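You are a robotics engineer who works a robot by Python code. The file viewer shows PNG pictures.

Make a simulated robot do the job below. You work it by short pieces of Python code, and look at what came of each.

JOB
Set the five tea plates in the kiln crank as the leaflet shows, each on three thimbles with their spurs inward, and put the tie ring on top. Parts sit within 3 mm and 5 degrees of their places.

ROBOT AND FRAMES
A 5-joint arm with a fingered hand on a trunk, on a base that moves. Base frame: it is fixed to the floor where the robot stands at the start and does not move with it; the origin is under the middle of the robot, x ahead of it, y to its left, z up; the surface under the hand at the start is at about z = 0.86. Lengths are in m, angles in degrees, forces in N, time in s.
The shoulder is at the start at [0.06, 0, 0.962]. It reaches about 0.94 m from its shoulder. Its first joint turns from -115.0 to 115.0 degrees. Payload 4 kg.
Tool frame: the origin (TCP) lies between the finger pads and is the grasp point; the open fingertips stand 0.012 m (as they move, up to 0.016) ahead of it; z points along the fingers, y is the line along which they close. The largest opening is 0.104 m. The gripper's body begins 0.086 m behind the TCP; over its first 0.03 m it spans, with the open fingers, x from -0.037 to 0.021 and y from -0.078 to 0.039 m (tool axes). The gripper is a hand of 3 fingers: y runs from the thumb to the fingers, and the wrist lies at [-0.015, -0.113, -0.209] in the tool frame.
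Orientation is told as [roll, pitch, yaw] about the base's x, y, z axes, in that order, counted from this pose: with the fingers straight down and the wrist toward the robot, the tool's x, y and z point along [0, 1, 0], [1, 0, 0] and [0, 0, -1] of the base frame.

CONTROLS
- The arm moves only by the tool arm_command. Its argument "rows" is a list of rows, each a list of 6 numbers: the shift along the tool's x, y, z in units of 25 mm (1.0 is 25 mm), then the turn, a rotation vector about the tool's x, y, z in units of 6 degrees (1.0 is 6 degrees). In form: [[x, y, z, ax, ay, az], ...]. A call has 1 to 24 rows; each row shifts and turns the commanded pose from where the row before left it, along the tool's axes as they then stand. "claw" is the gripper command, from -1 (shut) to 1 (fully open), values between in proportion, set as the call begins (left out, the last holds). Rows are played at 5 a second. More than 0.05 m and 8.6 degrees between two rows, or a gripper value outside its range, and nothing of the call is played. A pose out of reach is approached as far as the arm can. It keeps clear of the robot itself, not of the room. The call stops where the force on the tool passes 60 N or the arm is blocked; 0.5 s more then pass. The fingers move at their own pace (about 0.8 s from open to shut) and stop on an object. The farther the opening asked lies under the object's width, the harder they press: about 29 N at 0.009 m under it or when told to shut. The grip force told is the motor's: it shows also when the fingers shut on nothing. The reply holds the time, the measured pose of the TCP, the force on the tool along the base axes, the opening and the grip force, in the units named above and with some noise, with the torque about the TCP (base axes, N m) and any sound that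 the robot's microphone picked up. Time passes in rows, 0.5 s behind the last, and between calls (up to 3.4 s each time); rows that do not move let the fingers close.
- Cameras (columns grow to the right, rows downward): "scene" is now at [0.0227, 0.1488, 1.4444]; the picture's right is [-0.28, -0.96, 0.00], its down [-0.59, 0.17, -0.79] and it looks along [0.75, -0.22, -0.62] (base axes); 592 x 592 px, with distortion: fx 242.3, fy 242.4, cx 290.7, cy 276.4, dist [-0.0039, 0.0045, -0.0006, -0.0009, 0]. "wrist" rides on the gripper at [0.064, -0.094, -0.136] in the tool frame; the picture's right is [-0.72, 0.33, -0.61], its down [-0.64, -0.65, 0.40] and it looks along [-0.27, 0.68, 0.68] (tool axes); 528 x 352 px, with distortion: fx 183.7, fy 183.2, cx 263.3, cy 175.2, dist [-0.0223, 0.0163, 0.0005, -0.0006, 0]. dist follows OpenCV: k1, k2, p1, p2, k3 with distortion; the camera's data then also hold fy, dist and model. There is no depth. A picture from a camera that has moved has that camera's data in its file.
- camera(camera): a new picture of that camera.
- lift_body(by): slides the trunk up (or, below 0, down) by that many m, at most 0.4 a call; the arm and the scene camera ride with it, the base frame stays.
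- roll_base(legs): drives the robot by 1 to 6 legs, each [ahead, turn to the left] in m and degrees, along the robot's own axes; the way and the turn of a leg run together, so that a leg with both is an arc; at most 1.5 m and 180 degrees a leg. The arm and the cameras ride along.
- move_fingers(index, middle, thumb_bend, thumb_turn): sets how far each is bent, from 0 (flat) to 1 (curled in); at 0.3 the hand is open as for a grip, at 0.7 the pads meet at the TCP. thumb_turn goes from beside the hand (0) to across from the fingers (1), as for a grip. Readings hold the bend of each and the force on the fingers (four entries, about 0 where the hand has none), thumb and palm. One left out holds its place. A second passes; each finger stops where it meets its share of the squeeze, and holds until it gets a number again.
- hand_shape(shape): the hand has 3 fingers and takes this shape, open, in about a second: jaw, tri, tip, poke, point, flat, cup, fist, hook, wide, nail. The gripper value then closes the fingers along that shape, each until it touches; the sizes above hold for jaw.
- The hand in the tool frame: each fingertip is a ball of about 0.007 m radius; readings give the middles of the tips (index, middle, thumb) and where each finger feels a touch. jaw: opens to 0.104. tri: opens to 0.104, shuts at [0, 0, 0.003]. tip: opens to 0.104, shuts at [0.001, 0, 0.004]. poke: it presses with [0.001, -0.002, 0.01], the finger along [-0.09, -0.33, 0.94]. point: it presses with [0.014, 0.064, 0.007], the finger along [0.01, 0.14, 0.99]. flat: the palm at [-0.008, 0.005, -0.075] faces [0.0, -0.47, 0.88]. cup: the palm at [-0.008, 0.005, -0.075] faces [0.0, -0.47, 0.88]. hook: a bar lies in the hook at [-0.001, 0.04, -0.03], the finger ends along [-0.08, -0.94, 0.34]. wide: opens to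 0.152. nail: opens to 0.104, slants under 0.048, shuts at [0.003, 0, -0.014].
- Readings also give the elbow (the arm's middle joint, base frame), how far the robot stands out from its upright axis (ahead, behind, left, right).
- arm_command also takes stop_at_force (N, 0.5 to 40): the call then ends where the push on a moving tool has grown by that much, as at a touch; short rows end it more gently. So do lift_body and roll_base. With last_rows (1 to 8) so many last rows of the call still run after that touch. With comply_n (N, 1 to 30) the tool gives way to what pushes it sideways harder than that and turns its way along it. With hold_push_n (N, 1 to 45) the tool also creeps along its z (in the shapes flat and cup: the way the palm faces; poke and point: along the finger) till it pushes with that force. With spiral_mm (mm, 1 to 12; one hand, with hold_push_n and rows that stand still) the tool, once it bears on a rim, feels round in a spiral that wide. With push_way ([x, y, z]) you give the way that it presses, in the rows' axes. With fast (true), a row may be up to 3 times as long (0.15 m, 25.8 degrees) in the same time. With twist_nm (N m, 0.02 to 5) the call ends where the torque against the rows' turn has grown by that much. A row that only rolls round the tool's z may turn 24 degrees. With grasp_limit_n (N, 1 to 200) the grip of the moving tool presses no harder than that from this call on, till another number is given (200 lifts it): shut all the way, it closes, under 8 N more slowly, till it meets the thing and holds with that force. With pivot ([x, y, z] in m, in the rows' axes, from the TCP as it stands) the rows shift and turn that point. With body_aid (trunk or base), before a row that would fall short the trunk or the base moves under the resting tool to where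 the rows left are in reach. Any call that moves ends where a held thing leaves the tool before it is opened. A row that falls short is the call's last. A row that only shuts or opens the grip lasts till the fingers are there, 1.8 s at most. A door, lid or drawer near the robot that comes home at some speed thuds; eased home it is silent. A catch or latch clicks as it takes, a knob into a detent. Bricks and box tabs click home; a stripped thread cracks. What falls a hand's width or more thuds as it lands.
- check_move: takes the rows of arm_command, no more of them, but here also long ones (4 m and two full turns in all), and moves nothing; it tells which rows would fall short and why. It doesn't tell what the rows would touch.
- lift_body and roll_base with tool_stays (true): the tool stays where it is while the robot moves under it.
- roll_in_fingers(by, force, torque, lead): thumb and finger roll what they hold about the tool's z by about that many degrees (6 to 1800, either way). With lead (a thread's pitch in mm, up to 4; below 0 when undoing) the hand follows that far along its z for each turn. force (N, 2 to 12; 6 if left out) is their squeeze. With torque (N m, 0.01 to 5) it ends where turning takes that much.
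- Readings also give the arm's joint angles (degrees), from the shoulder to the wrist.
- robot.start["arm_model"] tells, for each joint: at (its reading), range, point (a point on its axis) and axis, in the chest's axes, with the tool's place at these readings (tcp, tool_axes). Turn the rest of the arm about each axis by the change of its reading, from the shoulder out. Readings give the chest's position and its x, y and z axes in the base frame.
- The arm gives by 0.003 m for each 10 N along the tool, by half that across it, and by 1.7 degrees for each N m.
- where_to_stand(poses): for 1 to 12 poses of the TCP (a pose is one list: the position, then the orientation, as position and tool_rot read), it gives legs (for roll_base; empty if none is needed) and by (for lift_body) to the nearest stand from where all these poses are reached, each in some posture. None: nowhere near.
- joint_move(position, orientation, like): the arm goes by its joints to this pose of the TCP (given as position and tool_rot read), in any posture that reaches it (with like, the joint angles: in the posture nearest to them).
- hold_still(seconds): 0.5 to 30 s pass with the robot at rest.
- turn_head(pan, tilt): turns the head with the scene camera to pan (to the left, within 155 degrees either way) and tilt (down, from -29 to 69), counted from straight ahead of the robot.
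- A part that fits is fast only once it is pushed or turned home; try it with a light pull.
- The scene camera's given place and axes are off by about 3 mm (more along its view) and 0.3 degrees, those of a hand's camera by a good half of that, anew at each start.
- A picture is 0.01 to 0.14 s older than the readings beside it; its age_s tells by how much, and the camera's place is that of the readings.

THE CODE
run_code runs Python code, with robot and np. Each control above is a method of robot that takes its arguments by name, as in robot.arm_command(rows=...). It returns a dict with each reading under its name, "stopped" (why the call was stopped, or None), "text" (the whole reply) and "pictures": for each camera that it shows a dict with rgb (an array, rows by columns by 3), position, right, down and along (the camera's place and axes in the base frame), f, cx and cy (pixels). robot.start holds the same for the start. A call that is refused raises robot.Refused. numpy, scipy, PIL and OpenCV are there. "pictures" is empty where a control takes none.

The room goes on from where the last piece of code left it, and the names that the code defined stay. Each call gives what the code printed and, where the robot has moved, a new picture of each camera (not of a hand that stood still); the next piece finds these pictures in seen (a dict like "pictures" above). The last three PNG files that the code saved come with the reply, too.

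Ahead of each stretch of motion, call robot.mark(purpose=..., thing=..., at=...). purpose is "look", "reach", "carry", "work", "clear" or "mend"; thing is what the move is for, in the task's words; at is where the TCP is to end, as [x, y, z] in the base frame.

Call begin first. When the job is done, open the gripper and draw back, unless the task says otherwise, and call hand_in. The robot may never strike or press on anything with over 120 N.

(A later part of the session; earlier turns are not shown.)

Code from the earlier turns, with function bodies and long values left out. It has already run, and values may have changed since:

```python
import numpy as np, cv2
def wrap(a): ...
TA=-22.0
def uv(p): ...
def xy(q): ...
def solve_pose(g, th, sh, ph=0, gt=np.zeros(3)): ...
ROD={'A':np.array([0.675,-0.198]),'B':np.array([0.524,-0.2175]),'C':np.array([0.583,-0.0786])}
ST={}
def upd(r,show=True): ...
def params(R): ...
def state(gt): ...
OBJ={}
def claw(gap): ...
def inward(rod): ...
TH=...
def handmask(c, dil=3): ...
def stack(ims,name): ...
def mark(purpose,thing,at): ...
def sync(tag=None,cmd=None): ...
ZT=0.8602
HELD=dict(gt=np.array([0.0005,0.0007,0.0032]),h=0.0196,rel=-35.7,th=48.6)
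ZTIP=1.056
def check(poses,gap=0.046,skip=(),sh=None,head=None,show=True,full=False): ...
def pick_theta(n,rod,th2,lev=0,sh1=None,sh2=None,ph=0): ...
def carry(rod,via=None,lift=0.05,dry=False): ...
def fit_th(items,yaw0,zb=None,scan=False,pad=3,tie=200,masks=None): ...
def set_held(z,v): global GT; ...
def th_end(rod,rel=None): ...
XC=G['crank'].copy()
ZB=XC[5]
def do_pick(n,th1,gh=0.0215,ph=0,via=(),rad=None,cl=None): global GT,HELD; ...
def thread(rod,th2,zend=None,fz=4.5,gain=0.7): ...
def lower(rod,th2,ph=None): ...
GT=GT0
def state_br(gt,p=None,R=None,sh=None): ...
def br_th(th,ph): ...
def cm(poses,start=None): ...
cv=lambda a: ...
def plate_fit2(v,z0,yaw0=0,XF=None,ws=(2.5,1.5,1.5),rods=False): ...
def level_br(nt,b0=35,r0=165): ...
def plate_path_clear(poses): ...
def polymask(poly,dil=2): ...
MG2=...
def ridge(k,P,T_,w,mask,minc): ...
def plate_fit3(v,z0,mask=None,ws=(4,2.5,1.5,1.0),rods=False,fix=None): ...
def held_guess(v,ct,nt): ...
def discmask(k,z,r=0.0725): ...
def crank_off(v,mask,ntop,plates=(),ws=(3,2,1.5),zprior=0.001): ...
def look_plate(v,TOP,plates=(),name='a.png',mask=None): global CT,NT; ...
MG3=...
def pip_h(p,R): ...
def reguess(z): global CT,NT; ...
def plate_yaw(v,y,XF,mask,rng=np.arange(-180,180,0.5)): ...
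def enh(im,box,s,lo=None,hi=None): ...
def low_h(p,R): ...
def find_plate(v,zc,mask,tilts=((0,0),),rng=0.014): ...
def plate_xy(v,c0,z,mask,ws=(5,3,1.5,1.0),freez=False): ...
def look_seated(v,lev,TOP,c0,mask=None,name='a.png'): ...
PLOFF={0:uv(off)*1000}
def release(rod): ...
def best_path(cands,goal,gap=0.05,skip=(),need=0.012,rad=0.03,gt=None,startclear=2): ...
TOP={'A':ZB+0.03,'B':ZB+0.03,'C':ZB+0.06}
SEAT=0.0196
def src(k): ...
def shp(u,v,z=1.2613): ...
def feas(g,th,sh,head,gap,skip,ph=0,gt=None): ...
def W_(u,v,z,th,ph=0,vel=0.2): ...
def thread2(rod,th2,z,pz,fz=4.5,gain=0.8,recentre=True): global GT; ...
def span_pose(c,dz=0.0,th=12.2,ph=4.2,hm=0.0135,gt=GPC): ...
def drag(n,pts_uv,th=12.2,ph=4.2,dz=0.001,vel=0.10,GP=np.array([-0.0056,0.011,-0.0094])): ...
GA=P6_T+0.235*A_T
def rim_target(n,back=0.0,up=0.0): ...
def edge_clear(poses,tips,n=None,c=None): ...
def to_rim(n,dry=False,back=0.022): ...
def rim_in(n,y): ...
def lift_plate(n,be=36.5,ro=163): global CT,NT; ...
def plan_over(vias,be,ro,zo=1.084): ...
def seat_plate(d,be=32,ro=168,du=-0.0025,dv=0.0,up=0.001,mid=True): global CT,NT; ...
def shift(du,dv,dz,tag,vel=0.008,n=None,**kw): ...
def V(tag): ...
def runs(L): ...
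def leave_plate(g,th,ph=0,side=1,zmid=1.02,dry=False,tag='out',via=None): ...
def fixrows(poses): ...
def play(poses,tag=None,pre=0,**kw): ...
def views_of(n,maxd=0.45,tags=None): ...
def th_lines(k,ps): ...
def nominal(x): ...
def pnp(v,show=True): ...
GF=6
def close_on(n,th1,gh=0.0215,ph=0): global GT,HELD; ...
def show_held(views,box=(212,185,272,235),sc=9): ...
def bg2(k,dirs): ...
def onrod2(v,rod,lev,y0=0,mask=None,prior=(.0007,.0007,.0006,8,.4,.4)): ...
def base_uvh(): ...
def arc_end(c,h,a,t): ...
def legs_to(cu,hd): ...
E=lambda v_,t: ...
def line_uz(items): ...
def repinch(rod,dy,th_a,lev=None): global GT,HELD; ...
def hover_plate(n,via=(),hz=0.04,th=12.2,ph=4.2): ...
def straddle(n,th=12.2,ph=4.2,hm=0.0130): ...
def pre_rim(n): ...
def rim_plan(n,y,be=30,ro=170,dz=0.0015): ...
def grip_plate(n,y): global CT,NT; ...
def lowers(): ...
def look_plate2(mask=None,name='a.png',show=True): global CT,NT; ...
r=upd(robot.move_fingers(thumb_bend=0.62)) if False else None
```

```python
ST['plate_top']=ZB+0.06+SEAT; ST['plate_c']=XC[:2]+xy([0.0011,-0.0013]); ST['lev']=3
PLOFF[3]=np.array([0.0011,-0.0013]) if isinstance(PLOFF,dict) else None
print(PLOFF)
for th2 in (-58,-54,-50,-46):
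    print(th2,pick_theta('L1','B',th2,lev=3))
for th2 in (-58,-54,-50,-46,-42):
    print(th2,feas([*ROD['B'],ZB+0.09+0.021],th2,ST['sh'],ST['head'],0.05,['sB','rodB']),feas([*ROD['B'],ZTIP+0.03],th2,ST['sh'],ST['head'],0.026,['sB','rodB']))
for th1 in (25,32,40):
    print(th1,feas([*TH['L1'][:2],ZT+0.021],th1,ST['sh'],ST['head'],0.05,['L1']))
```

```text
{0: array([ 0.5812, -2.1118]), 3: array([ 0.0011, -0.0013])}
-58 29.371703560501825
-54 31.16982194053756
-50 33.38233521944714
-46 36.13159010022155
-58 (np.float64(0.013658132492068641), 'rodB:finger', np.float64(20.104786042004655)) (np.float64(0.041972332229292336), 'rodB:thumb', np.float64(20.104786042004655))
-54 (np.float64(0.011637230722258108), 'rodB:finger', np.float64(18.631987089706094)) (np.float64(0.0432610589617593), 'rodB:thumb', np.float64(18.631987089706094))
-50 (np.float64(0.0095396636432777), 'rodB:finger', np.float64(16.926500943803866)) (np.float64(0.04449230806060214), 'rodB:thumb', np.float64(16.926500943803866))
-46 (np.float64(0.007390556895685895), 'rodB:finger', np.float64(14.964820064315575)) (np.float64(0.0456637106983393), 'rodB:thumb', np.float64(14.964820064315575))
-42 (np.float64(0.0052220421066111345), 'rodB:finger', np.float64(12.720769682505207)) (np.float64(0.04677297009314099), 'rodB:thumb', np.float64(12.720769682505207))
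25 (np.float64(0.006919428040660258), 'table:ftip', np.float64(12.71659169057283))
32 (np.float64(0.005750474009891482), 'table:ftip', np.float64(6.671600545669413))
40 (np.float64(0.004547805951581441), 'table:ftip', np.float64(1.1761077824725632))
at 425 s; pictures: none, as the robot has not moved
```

```python
g=np.r_[TH['L1'][:2],0.935]; th1=32
s=state_br(GA); print(uv(s[:2]),s[2:])
be,ro=br_th(th1,0); print(be,ro)
poses,c_=leave_plate(g,th1,zmid=1.02,via=[[*xy([0.47,0.30]),1.02,0.5*(s[3]+be)-6,s[4]+0.45*(ro-s[4])],[*xy([0.47,0.66]),0.99,be,s[4]+0.85*(ro-s[4])]])
print(len(poses),c_)
for p_,R_ in poses[::2]: print(uv(p_[:2]).round(3),p_[2].round(3),np.round(params(R_),1))
cm(poses)
```

```text
[0.5359 0.091 ] [  0.9583  31.6295 162.3254]
47.368793879185745 46.07778192119123
26 rows; joint margins [15. 48. 12. 84. 10.] | clear: L1 30(ftip@25) sC 33(ftip@4) rodC 41(ftip@4) table 60(ftip@25) P1 60(ftip@25)
28 (np.float64(0.0297616012922529), np.float64(9.976722718768485))
[0.558 0.076] 0.978 [170.   22.8  65.7]
[0.541 0.079] 0.979 [169.9  22.8  65.5]
[0.517 0.099] 0.986 [177.2  25.3  62.5]
[0.515 0.157] 1.0 [-160.2   34.1   58.3]
[0.511 0.215] 1.012 [-140.4   39.6   53. ]
[0.504 0.273] 1.023 [-123.    42.5   47.1]
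[0.495 0.334] 1.028 [-106.7   44.1   41.3]
[0.485 0.401] 1.026 [-90.9  45.2  35.4]
[0.475 0.472] 1.019 [-75.3  45.8  29.5]
[0.465 0.544] 1.01 [-60.4  45.6  22.9]
[0.455 0.617] 0.999 [-46.1  44.2  15.9]
[0.453 0.694] 0.988 [-32.9  41.5   8.8]
[0.471 0.771] 0.976 [-23.3  37.7   4.5]
[0.48 0.8 ] 0.944 [-16.3  32.8   0.6]
every row is in reach
fingertips at the last pose, as now bent (base frame): [[0.775, 0.561, 0.934], [0.766, 0.546, 0.924], [0.756, 0.56, 0.945]]
at 425 s; pictures: scene, wrist
```

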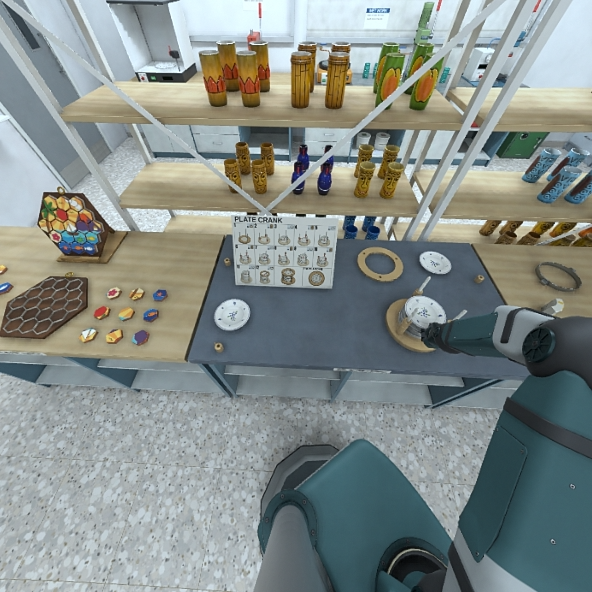

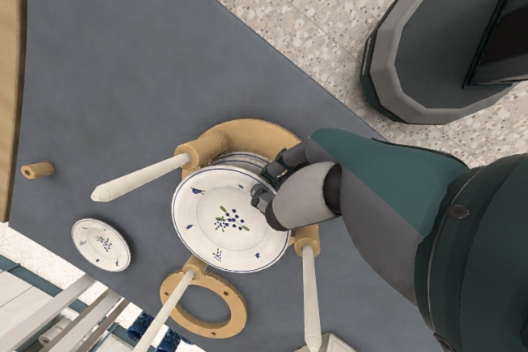

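```python
mark('clear','tea plate 3',poses[7][0])
r=robot.move_fingers(thumb_bend=0.62); upd(r); print(r['finger forces'],r['bend']); ST['ptips']=np.array(r['fingertips'])
poses,c_=leave_plate(g,th1,zmid=1.02,via=[[*xy([0.47,0.30]),1.02,0.5*(s[3]+be)-6,s[4]+0.45*(ro-s[4])],[*xy([0.47,0.66]),0.99,be,s[4]+0.85*(ro-s[4])]])
r=play(poses[:9],'out3'); print(r['finger forces'],r['stopped'])
v=ST['c']; off,d,y=look_seated(v,2,TOP,ST['plate_c'],mask=MG3|MG2|handmask(v,3))
```

```text
t 425.7 stop None p [0.5509, -0.142, 0.9786] [22.8, 65.7, 170.1] F [-0.4, -0.9, -0.2] [-0.02, 0.01, -0.01] gap 0.0353 0.0
[0.0, 0.1, 0.0, 0.0, 0.0, 0.0] [0.51, 0.55, 0.6, 1.0]
26 rows; joint margins [15. 48. 12. 84. 10.] | clear: rodC 30(ttip@3) L1 31(ftip@25) sC 38(ftip@4) P1 57(ftip@25) table 60(ftip@25)
t 428.2 F [-0.2, 0.0, 0.8] gap 0.0358 0.1  {'stops so far': 1}
  err mm [-1.2 -1.4 -2.8] deg [-0.24  0.    0.12]
[0.0, 0.0, 0.0, 0.0, 0.1, 0.0] None
crank off mm [ 0.37 -0.42  0.07] {'A': 46, 'B': 28, 'C': 44, 'base': 29, 'disc': 0} med 0.13
(76, 83, np.float64(0.064)) plate - crank (uv mm) [ 1.5 -1.8] z 18.9
at 428 s; pictures: scene, wrist, a.png
```

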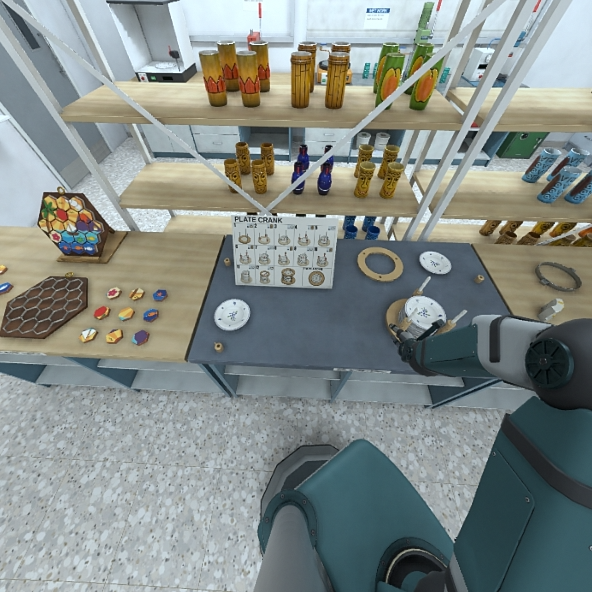

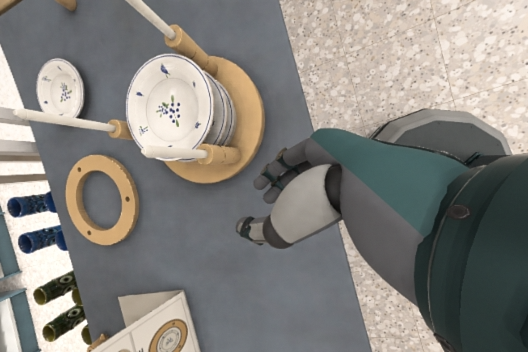

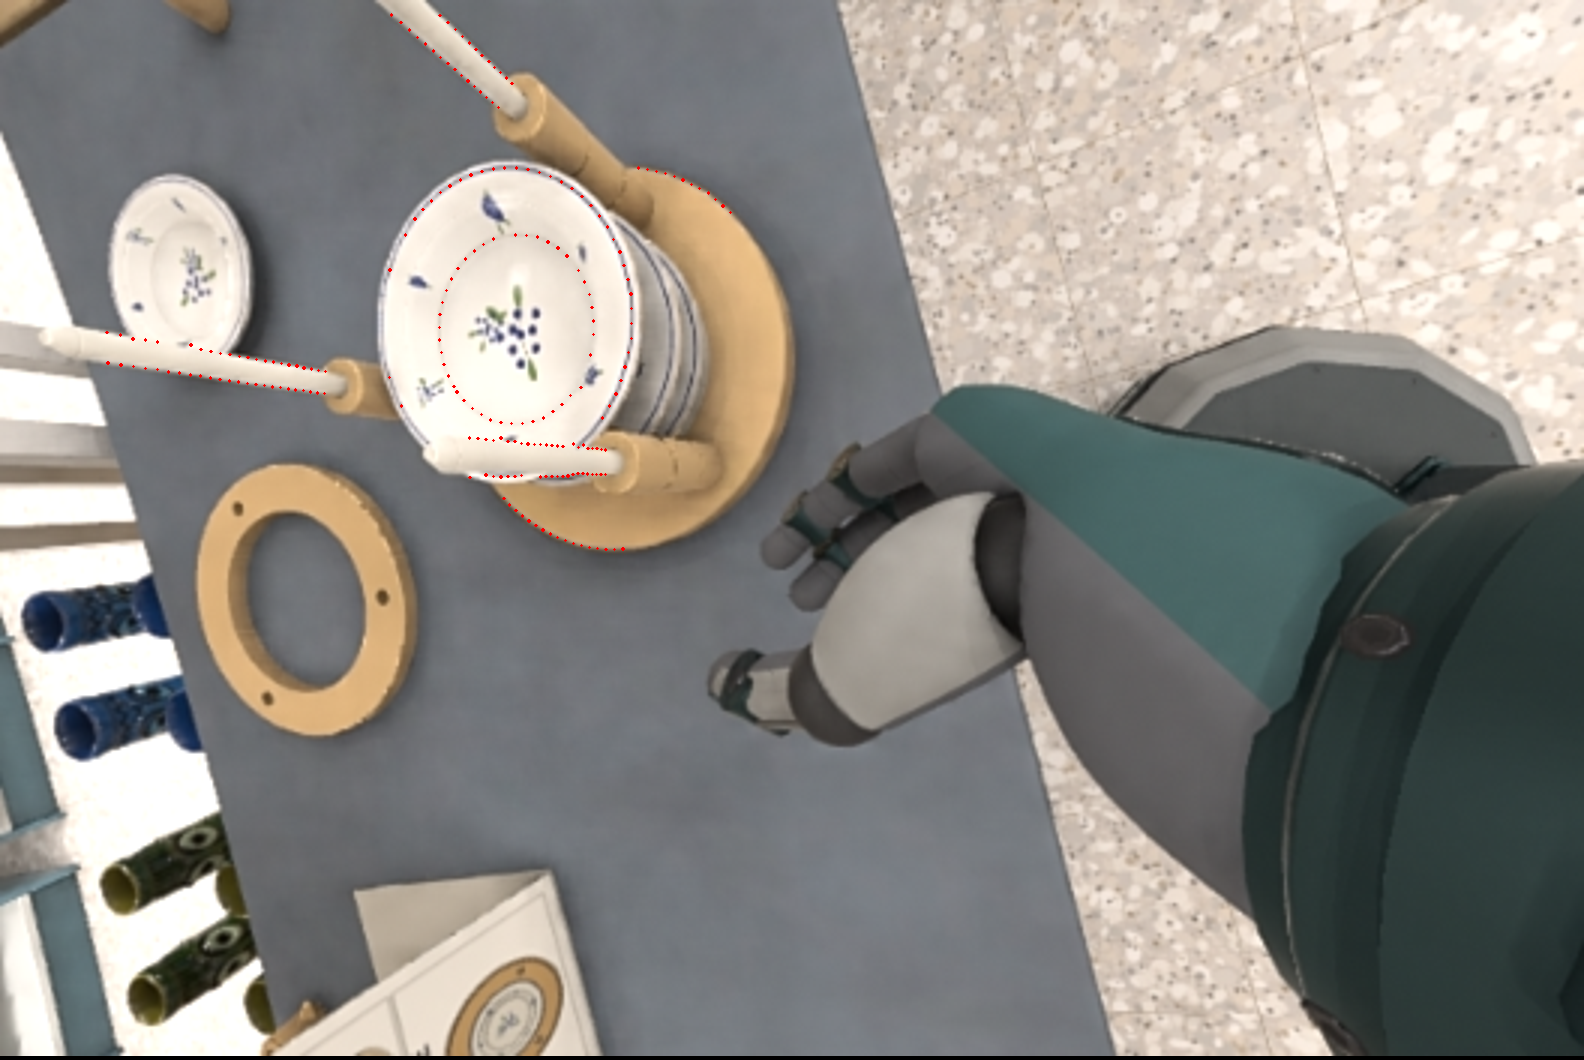

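```python
m_=MG3|MG2|handmask(v,3)
y2,q_,pts=plate_xy(v,ST['plate_c']+d[:2],ZB+0.06+SEAT+d[2],m_); print('fixed z',(uv(y2[:2]-XC[:2]-d[:2])*1000).round(1),q_)
OBJ['pl']=(np.array(ST['plate_c']),0.0705,ST['plate_top']+0.001)
mark('reach','thimble',np.r_[TH['L1'][:2],ZT+0.021])
r=play(poses[9:],'hovL1')
r=robot.hand_shape(shape='tip'); upd(r); ST['shape']='tip'; ST['ptips']=None; sync('hovL1b')
z,sd,rms,pats=fit_th([(ST['c'],TH['L1'][:2])],TH['L1'][2]); print(z,sd,rms,uv(z[1:3]),z[0]-TA)
stack([pats[0].show()],'a.png')
```

```text
fixed z [ 1.1 -1.3] (75, 82, np.float64(0.087))
t 432.6 F [-0.1, -0.2, -0.5] gap 0.0358 0.1  {'stops so far': 1}
  err mm [1.3 1.1 0.8] deg [ 0.11  0.12 -0.13]
t 433.5 stop None p [0.7441, 0.5622, 0.9391] [32.1, 0.1, -15.4] F [-0.7, 0.2, 0.2] [0.01, 0.0, 0.01] gap 0.0962 0.1
[27.0432  0.7441  0.5626] [0.2121 0.     0.    ] 1.8549746386532227 [0.4791 0.8003] 49.04318840905744
at 436 s; pictures: scene, wrist, a.png
```

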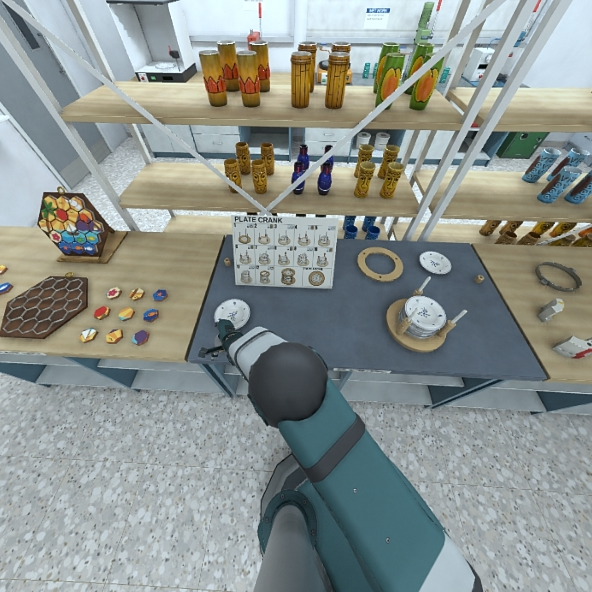

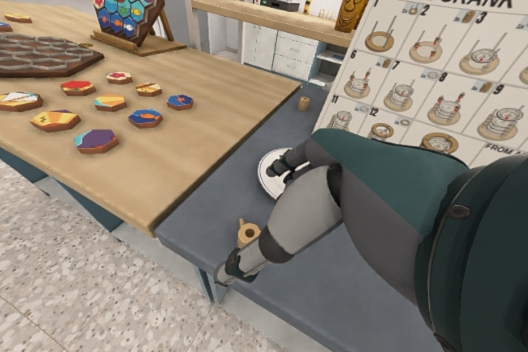

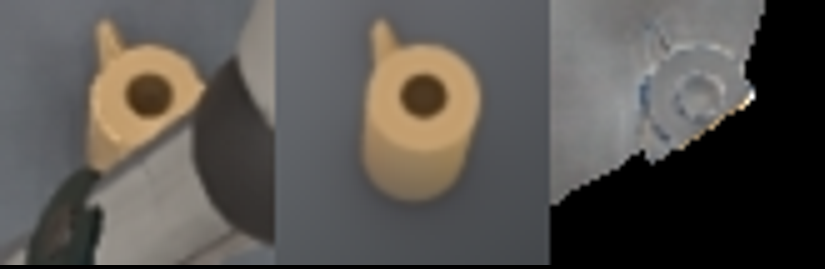

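```python
TH['L1']=[z[1],z[2],z[0]]; OBJ['L1']=(np.array(z[1:3]),0.02,0.89)
for th2 in (-62,-58,-54,-50):
    print(th2,round(pick_theta('L1','B',th2,lev=3),1),feas([*ROD['B'],ZB+0.09+0.021],th2,ST['sh'],ST['head'],0.05,['sB','rodB']),feas([*ROD['B'],ZB+0.09+0.021],th2,ST['sh'],ST['head'],0.026,['sB','rodB']))
th1=pick_theta('L1','B',-54,lev=3); print(th1,GF)
zz=do_pick('L1',th1,gh=0.0215,cl=claw(0.05)); print(HELD); vgrip=ST['c']
```

```text
-62 27.2 (np.float64(0.018103344932538505), 'rodB:mid', np.float64(21.353169201490182)) (np.float64(0.018103344932538505), 'rodB:mid', np.float64(21.353169201490182))
-58 28.6 (np.float64(0.01611234958387464), 'rodB:mid', np.float64(20.092451094018607)) (np.float64(0.01611234958387464), 'rodB:mid', np.float64(20.092451094018607))
-54 30.4 (np.float64(0.013975575817620664), 'rodB:mid', np.float64(18.619655949050802)) (np.float64(0.013975575817620664), 'rodB:mid', np.float64(18.619655949050802))
-50 32.5 (np.float64(0.011703664325711705), 'rodB:mid', np.float64(16.914174035929506)) (np.float64(0.011703664325711705), 'rodB:mid', np.float64(16.914174035929506))
30.385075353031905 6
5 rows; joint margins [ 15.  78.  53.  93. 126.] | clear: table 14(ttip@4) P1 25(ftip@4) leaf 232(finger@4) L5 332(finger@4) rodC 479(fore@4)
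t 438.3 F [0.9, -0.2, 0.4] gap 0.0472 0.1  {'stops so far': 1}
  err mm [ 1.3 -0.2  0.1] deg [ 0.02  0.09 -0.04]
 before [ 0.7458  0.5625 26.7546] 0.2 off along/across mm [0.5 0.3] h 0.0216 rms 2.2
t 439.8 stop None p [0.7457, 0.5603, 0.8848] [30.4, 0.2, -13.9] F [0.9, -0.1, 0.9] [-0.03, -0.01, -0.03] gap 0.0226 5.7
  tips [[0.0006, 0.0148, 0.0037], [-0.0092, -0.0034, -0.049], [0.0001, -0.0215, 0.0025]] ff [5.1, 0.0, 0.1, 0.0, 5.1, 0.0]
 after [ 0.7428  0.5629 24.7861] 0.2 2.8 {'n': 'L1', 'gt': array([ 0.0003, -0.0021,  0.0033]), 'h': 0.02153453647465986, 'rel': 38.870796987340555, 'th': 30.36962760956816, 'ph': 0, 'rel0': 40.83928616313159}
{'n': 'L1', 'gt': array([ 0.0003, -0.0021,  0.0033]), 'h': 0.02153453647465986, 'rel': 38.870796987340555, 'th': 30.36962760956816, 'ph': 0, 'rel0': 40.83928616313159}
at 440 s; pictures: scene, wrist, b.png
```

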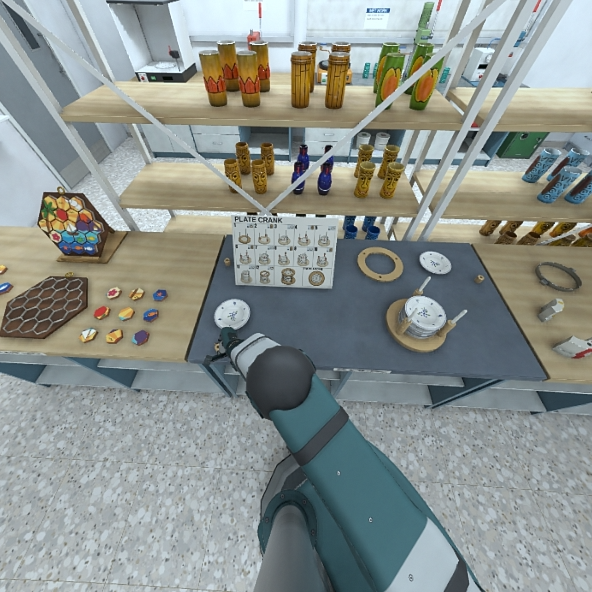

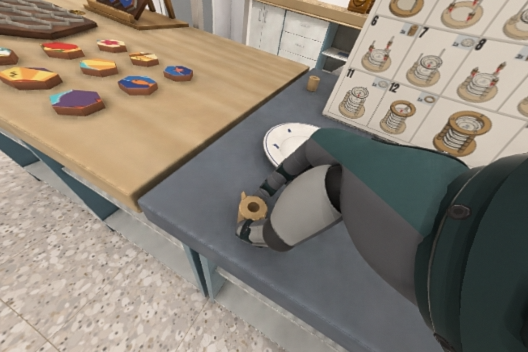

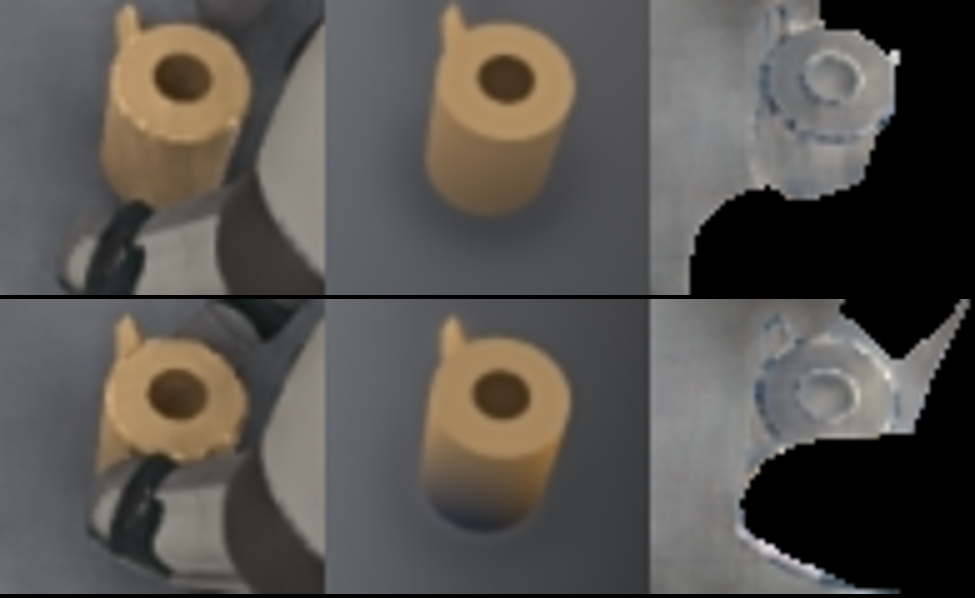

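```python
OBJ.pop('L1',None)
print('th_end',th_end('B'))
poses=carry('B',via=[[*xy([0.50,0.30]),ZTIP+0.0215+0.045]],dry=True)
z=carry('B',via=[[*xy([0.50,0.30]),ZTIP+0.0215+0.045]]); show_held([vgrip,ST['c']])
```

```text
th_end -59.7750102538197
22 rows; joint margins [ 15.  34.  11.  88. 128.] | clear: table 22(ftip@0) rodB 24(ttip@21) P1 37(ftip@0) rodC 56(ftip@16) sB 106(ttip@21)
held (0.0304, 'rodB', 19)
22 rows; joint margins [ 15.  34.  11.  88. 128.] | clear: table 22(ftip@0) rodB 24(ttip@21) P1 37(ftip@0) rodC 56(ftip@16) sB 106(ttip@21)
held (0.0304, 'rodB', 19)
t 444.7 F [0.5, 0.2, -0.1] gap 0.0216 5.9  {'stops so far': 1}
  err mm [-0.1  0.2  0.1] deg [-0.17 -0.04  0.11]
pnp [ 0.2  0.3 -0.7 -0.1  0.1 -0.9] [(252, 0.21)]
in tool [-0.     -0.0014  0.0037] rel 35.5 +- 0.3 yaw -54.5 tilt [ 1.  -0.5] rms 3.23
bottom-rod mm [0.3 0.1] state-rod [0.1 0.5] 1.0849520474389864
at 445 s; pictures: scene, wrist, a.png, b.png
```

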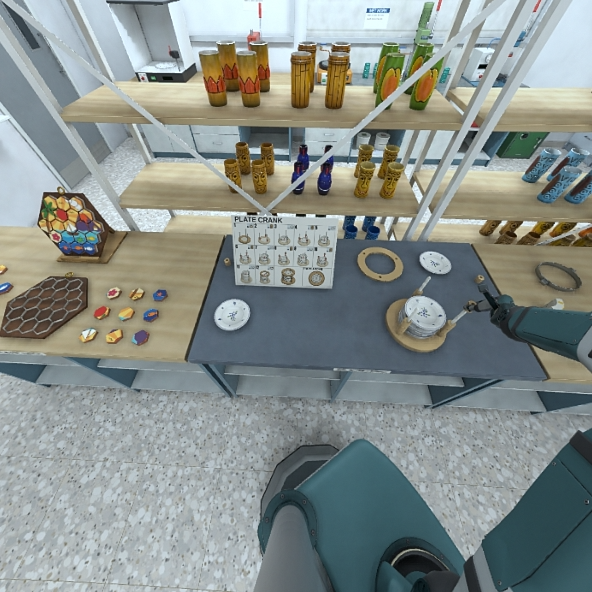

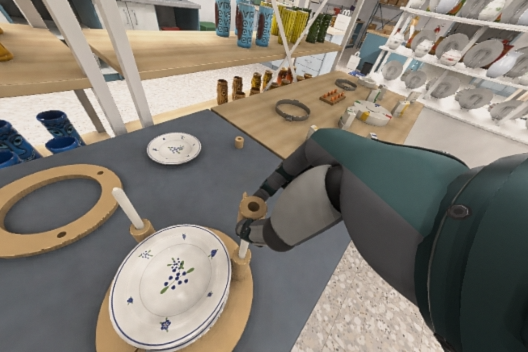

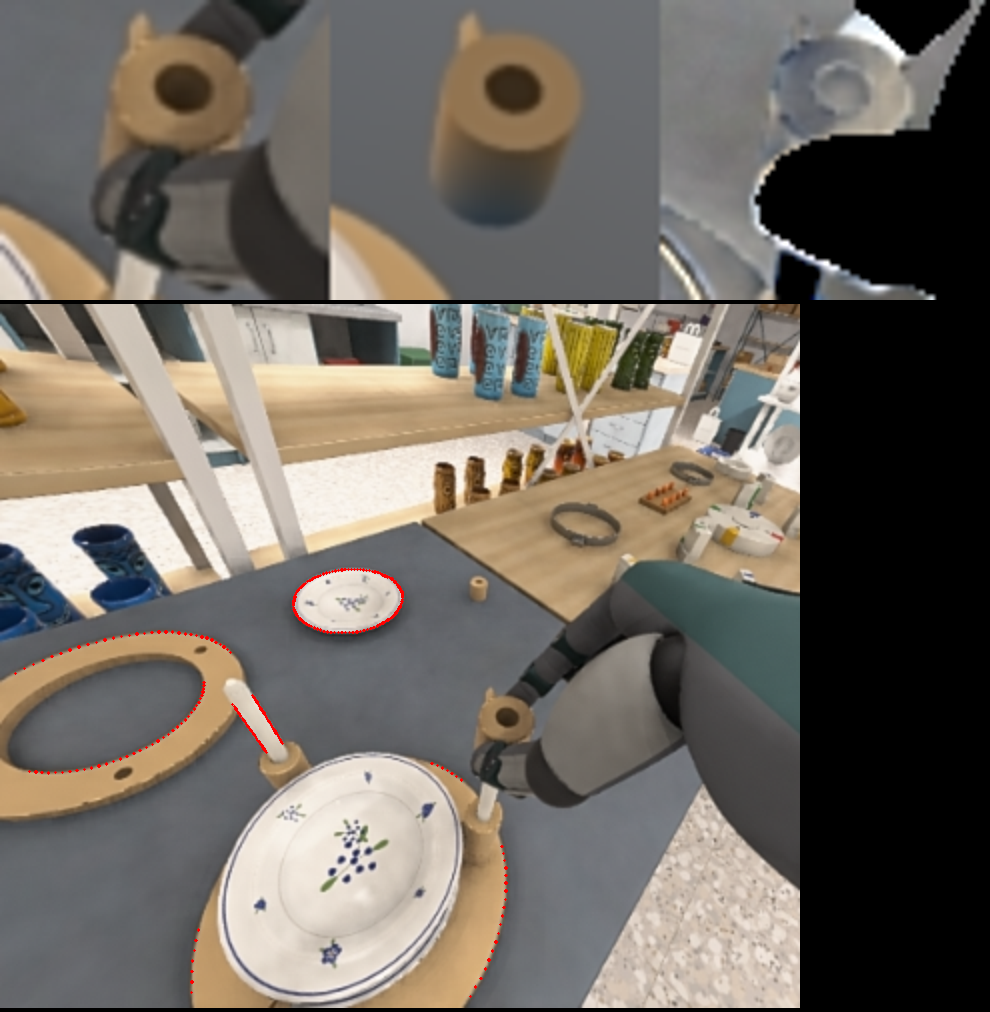

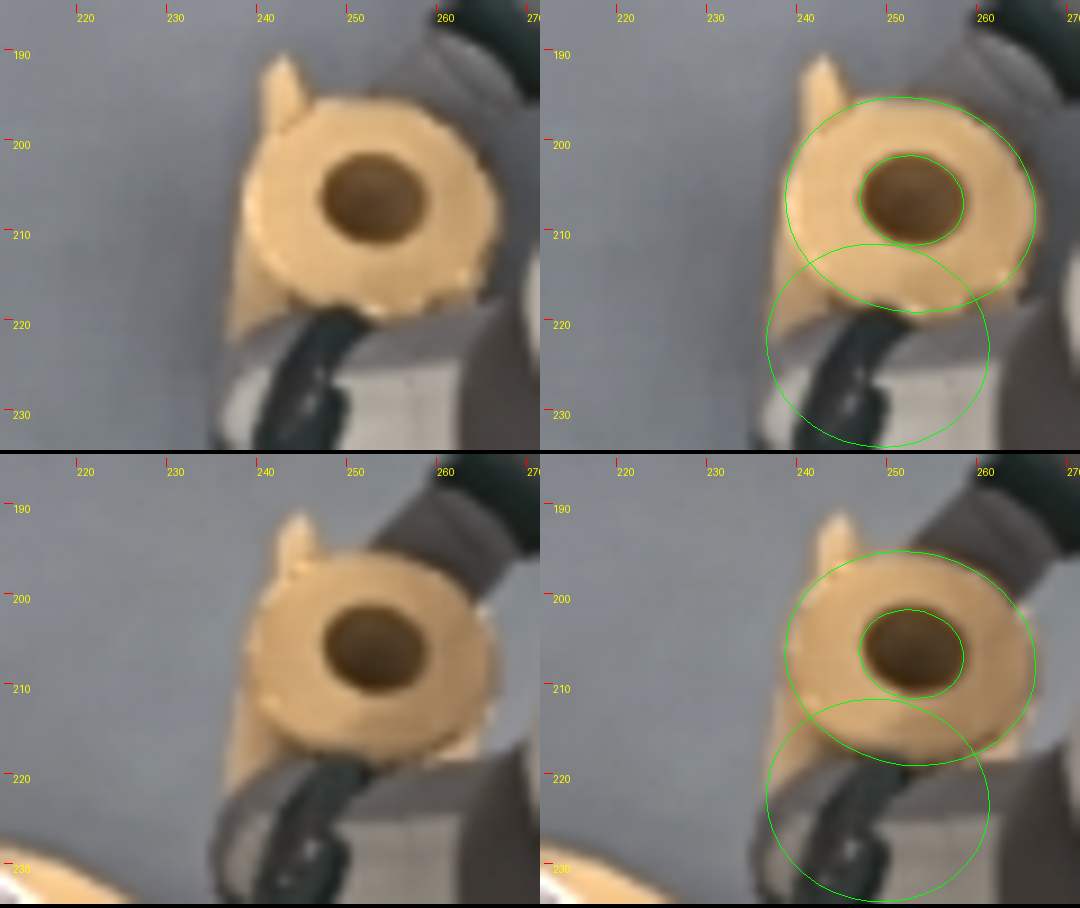

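```python
set_held(z,ST['c']); print('th_end',th_end('B'))
for th2 in (-60,-64,-68,-72,-76,-80):
    for zz_ in (ZB+0.09+0.0215,ZTIP-0.02):
        f_r=feas([*ROD['B'],zz_],th2,ST['sh'],ST['head'],0.026,['sB','rodB'],gt=GT); p_,R_,yw,al=solve_pose(np.r_[ROD['B'],zz_],th2,ST['sh'],0,GT)
        rs,m=check([(p_,R_)],0.026,skip=['sB','rodB'],show=False,full=True)
        print(th2,round(zz_,3),f_r[:2],'spur err',round(float(wrap(yw+HELD['rel']-inward('B'))),1),np.round(m))
print(inward('B')-TA)
```

```text
held [ 0.0003 -0.0014  0.0032] 0.0221 35.5
th_end -74.37614334381192
-60 0.993 (np.float64(0.017259625399794032), 'rodB:mid') spur err -3.3 [ 85.  71.  40.  68. 101.]
-60 1.036 (np.float64(0.018644016791218944), 'rodB:mid') spur err -3.3 [ 85.  65.  37.  72. 101.]
-64 0.993 (np.float64(0.01917098836822343), 'rodB:mid') spur err -2.2 [85. 73. 39. 63. 98.]
-64 1.036 (np.float64(0.019889056321969176), 'rodB:mid') spur err -2.2 [85. 66. 36. 67. 98.]
-68 0.993 (np.float64(0.02092350898373565), 'rodB:mid') spur err -1.2 [85. 74. 39. 58. 96.]
-68 1.036 (np.float64(0.021194317894612152), 'rodB:mid') spur err -1.2 [85. 68. 36. 62. 96.]
-72 0.993 (np.float64(0.02250825183719926), 'rodB:mid') spur err -0.4 [85. 76. 39. 53. 93.]
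-72 1.036 (np.float64(0.02254643710421199), 'rodB:mid') spur err -0.4 [85. 70. 36. 57. 93.]
-76 0.993 (np.float64(0.02188853203687181), 'pl:finger') spur err 0.2 [85. 78. 40. 48. 91.]
-76 1.036 (np.float64(0.02352557792983572), 'rodB:thumb') spur err 0.2 [85. 71. 36. 52. 91.]
-80 0.993 (np.float64(0.019529192213575308), 'pl:finger') spur err 0.7 [85. 80. 40. 44. 88.]
-80 1.036 (np.float64(0.023695450686721402), 'rodB:thumb') spur err 0.7 [85. 73. 36. 47. 88.]
59.69738788543933
at 445 s; pictures: none, as the robot has not moved
```

```python
z=thread('B',-68)
```

```text
37 rows; joint margins [85. 56. 36. 61. 96.] | clear: rodB 15(mid@28) rodC 42(palm@36) pl 65(ftip@36) rodA 82(finger@28) sC 85(finger@36)
t 449.3 F [-1.0, -0.8, 0.3] gap 0.0203 6.1  {'stops so far': 1}
t 453.2 F [0.82, -0.3, -0.67] gap 0.0205 5.5  {'stops so far': 1}
  err mm [0.6 0.5 0.7] deg [-0.05  0.06  0.08]
pnp [-0.7 -0.2  0.1 -0.1 -0.7  0.2] [(189, 0.25)]
state-rod [0.  0.2] [  1.0362 -68.0547   0.0218] ff [6.5, 0.0, 0.1, 0.0, 5.1, 0.0] yaw err by rel -1.1
in tool [ 0.0001 -0.0002  0.003 ] rel 32.5 +- 8.4 yaw 33.6 tilt [-2.3  3.3] rms 5.5
yaw err -4.1 off [1.2 0.3]
at 453 s; pictures: scene, wrist, a.png
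```

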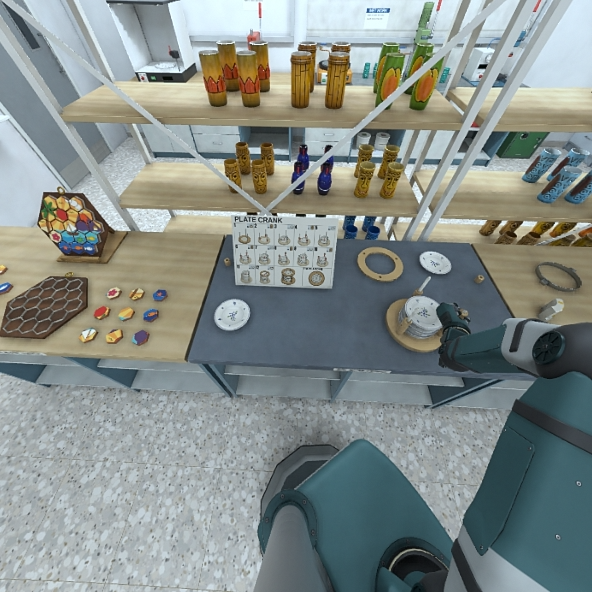

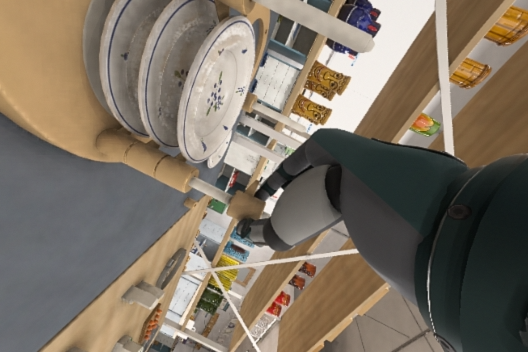

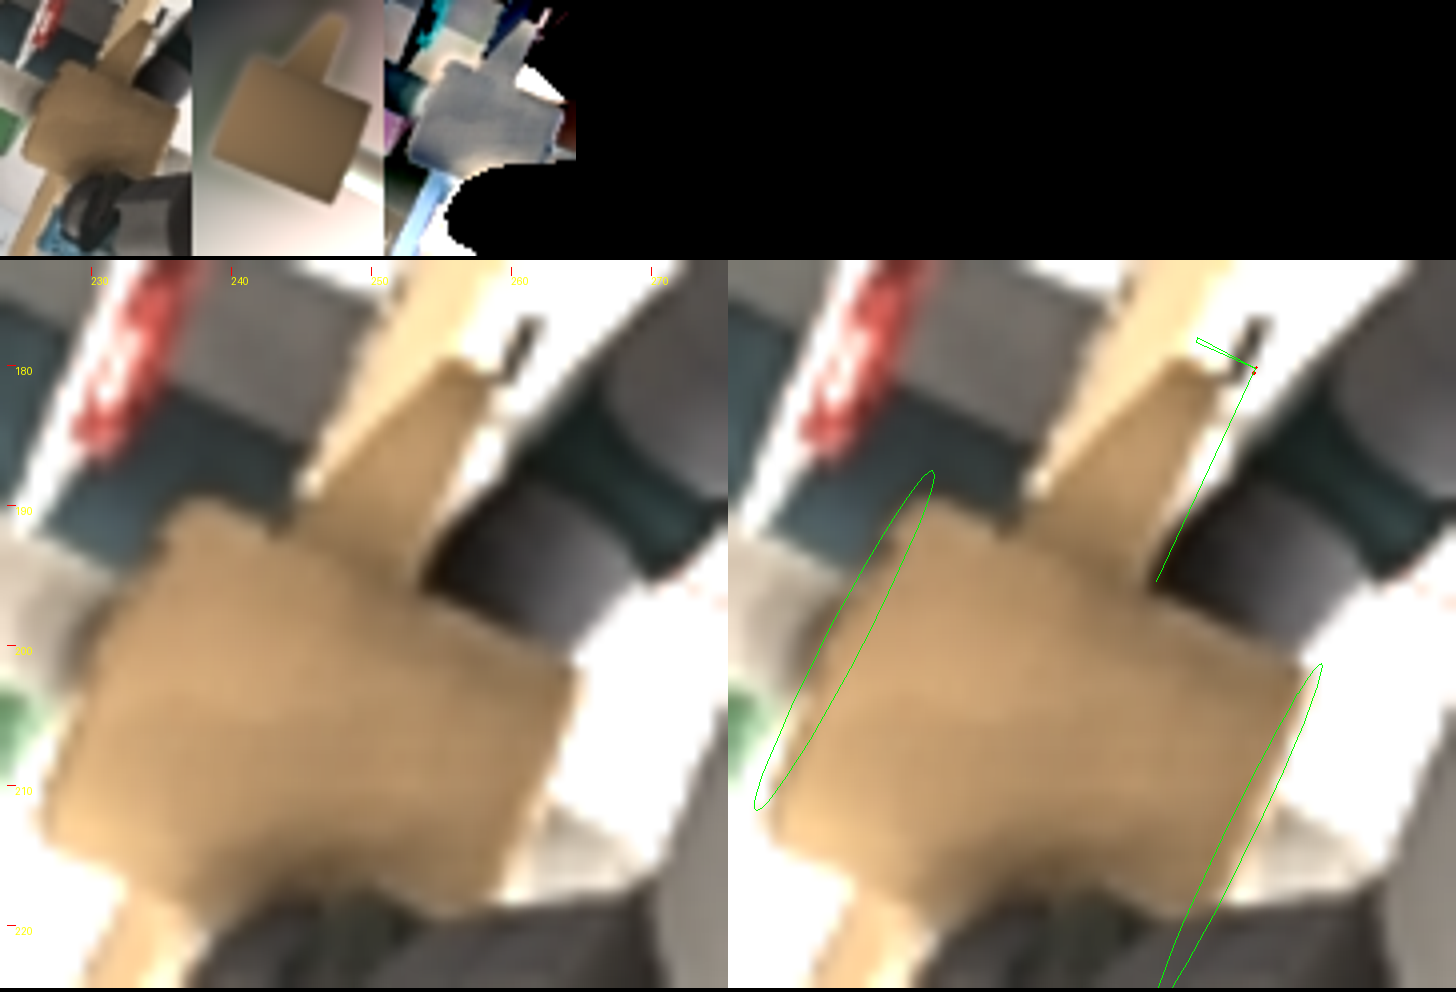

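```python
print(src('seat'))
r=lower('B',-70); v=ST['c']; print(state(GT),ZB+0.09+HELD['h'])
```

```text
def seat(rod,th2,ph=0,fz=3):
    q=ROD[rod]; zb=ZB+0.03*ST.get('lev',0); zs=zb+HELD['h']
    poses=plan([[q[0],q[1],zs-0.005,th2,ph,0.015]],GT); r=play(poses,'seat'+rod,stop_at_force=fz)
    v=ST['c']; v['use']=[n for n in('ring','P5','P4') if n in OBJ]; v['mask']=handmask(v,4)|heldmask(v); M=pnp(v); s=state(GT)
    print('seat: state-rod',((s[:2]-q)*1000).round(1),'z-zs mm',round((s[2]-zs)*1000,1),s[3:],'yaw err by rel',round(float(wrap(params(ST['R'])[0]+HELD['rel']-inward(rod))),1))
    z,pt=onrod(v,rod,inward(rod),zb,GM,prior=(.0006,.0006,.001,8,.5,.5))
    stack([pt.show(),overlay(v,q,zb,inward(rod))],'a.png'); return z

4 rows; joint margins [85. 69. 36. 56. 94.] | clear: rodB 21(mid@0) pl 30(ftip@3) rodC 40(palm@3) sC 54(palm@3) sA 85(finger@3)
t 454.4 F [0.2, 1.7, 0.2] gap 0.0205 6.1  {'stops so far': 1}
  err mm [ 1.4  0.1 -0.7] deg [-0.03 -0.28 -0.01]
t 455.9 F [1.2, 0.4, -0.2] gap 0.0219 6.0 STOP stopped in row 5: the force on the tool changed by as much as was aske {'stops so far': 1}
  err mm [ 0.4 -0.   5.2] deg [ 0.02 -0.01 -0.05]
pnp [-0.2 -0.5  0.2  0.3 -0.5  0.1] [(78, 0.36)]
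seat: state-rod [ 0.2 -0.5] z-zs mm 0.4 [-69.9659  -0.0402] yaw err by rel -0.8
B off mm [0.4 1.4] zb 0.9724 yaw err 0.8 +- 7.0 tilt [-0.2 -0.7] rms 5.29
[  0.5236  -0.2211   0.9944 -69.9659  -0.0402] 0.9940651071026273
at 456 s; pictures: scene, wrist, a.png
```

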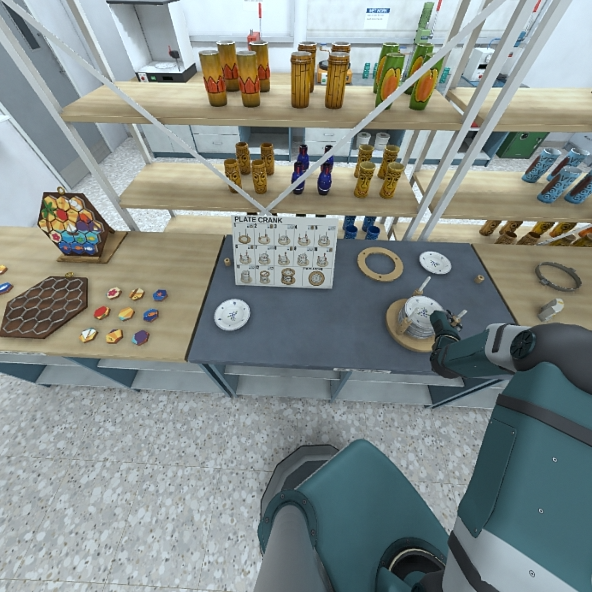

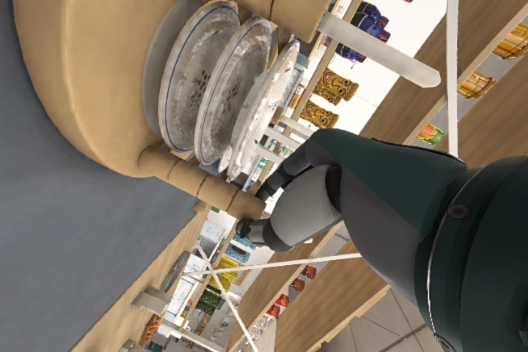

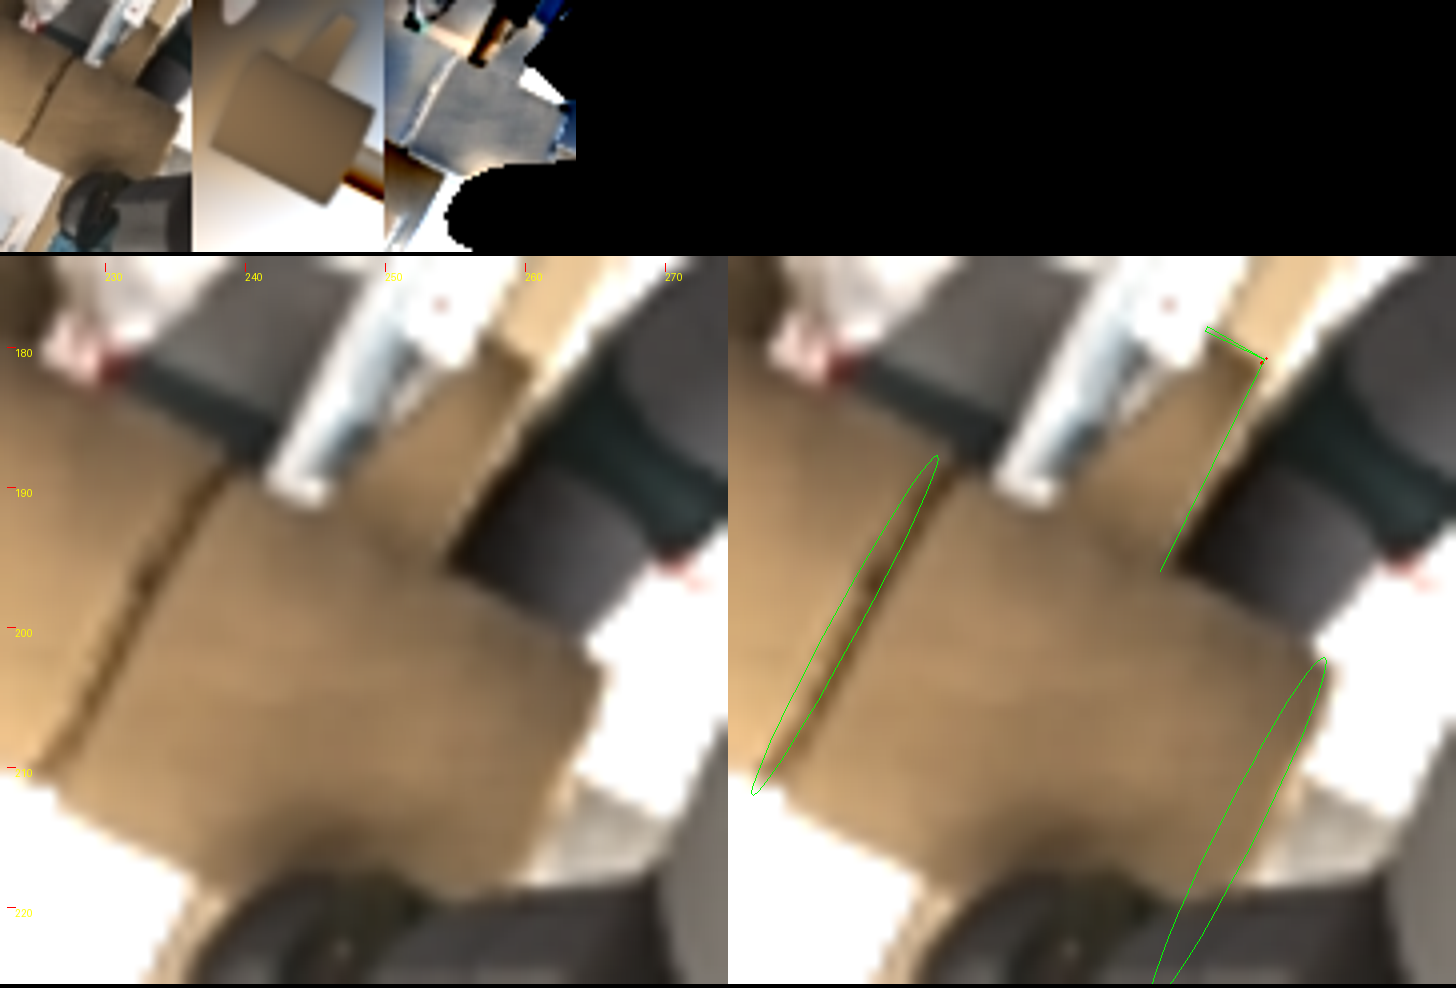

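```python
release('B'); TOP['B']=ZB+0.12
def station_search(n,rod,lev,us,vs,head,th2s,ph=0,yaw=None,gh=0.0215):
    out=[]; q=np.array(TH[n][:2]); yw0=TH[n][2] if yaw is None else yaw
    for u in us:
      for v_ in vs:
        sh=shp(u,v_); hd=head+TA
        ths=np.arange(-66,60,3.); F=[feas([*q,ZT+gh],t,sh,hd,0.05,[n],ph=ph) for t in ths]
        for th2 in th2s:
            c2,k2,y2=feas([*ROD[rod],ZB+0.03*lev+gh],th2,sh,hd,0.05,['s'+rod,'rod'+rod],ph=ph)
            if c2<0: continue
            rel=wrap(inward(rod)-TA-y2); y1=wrap(yw0-TA-rel)
            ok=[(t,f_) for t,f_ in zip(ths,F) if f_[1]!='nopose']
            if not ok: continue
            t,f_=min(ok,key=lambda o:abs(wrap(o[1][2]-y1)))
            if abs(wrap(f_[2]-y1))>2.5 or f_[0]<0: continue
            c3=feas([*ROD[rod],ZTIP+0.05],t,sh,hd,0.026,['s'+rod],ph=ph)
            out.append((round(min(c2,f_[0],c3[0])*1000,1),round(u,3),round(v_,3),t,th2,round(float(rel),1),f_[1],round(f_[0]*1000,1),k2,round(c2*1000,1),c3[1],round(c3[0]*1000,1)))
    return sorted(out,reverse=True)
import time; t0=time.time()
o=station_search('T4','C',3,[0.05,0.1,0.15],[0.0,0.05,0.1,0.15,0.2],-45,[20,28,36,44,52])
print(time.time()-t0)
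for x in o[:30]: print(x)
```

```text
gap 0.0498 [0.1, 0.0, 0.1, 0.0, 0.0, 0.0]
1.4095957279205322
(np.float64(13.8), 0.15, 0.0, np.float64(-21.0), 36, -36.1, 'table:ttip', np.float64(13.8), 'rodC:mid', np.float64(17.7), 'rodC:ftip', np.float64(44.4))
(np.float64(13.8), 0.1, 0.0, np.float64(-18.0), 36, -34.7, 'table:ttip', np.float64(13.8), 'rodC:mid', np.float64(17.7), 'rodC:ftip', np.float64(44.4))
(np.float64(13.7), 0.15, 0.0, np.float64(-12.0), 52, -27.5, 'table:ttip', np.float64(13.7), 'pl:ftip', np.float64(22.9), 'rodC:ftip', np.float64(44.3))
(np.float64(13.7), 0.15, 0.0, np.float64(-15.0), 44, -31.2, 'table:ttip', np.float64(13.7), 'rodC:mid', np.float64(21.3), 'rodC:ftip', np.float64(44.4))
(np.float64(13.7), 0.1, 0.0, np.float64(-12.0), 52, -26.1, 'table:ttip', np.float64(13.7), 'pl:ftip', np.float64(22.9), 'rodC:ftip', np.float64(44.3))
(np.float64(13.7), 0.1, 0.0, np.float64(-15.0), 44, -29.8, 'table:ttip', np.float64(13.7), 'rodC:mid', np.float64(21.3), 'rodC:ftip', np.float64(44.4))
(np.float64(13.5), 0.15, 0.1, np.float64(-21.0), 28, -29.1, 'table:ttip', np.float64(13.8), 'rodC:mid', np.float64(13.5), 'rodC:ftip', np.float64(44.4))
(np.float64(13.5), 0.15, 0.05, np.float64(-24.0), 28, -35.9, 'table:ttip', np.float64(13.8), 'rodC:mid', np.float64(13.5), 'rodC:ftip', np.float64(44.4))
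(np.float64(13.5), 0.15, 0.0, np.float64(-27.0), 28, -42.4, 'table:ftip', np.float64(13.8), 'rodC:mid', np.float64(13.5), 'rodC:ftip', np.float64(44.4))
(np.float64(13.5), 0.1, 0.0, np.float64(-24.0), 28, -41.0, 'table:ttip', np.float64(13.8), 'rodC:mid', np.float64(13.5), 'rodC:ftip', np.float64(44.4))
(np.float64(8.8), 0.15, 0.1, np.float64(-27.0), 20, -37.2, 'table:ftip', np.float64(13.8), 'rodC:mid', np.float64(8.8), 'rodC:ftip', np.float64(44.4))
(np.float64(8.8), 0.15, 0.05, np.float64(-33.0), 20, -43.9, 'table:ttip', np.float64(13.8), 'rodC:mid', np.float64(8.8), 'rodC:ftip', np.float64(44.4))
(np.float64(8.8), 0.15, 0.0, np.float64(-36.0), 20, -50.4, 'table:ttip', np.float64(13.8), 'rodC:mid', np.float64(8.8), 'rodC:ftip', np.float64(44.4))
(np.float64(8.8), 0.1, 0.05, np.float64(-30.0), 20, -43.1, 'table:ttip', np.float64(13.8), 'rodC:mid', np.float64(8.8), 'rodC:ftip', np.float64(44.4))
(np.float64(8.8), 0.1, 0.0, np.float64(-33.0), 20, -48.9, 'table:ttip', np.float64(13.8), 'rodC:mid', np.float64(8.8), 'rodC:ftip', np.float64(44.4))
at 457 s; pictures: scene, wrist
```

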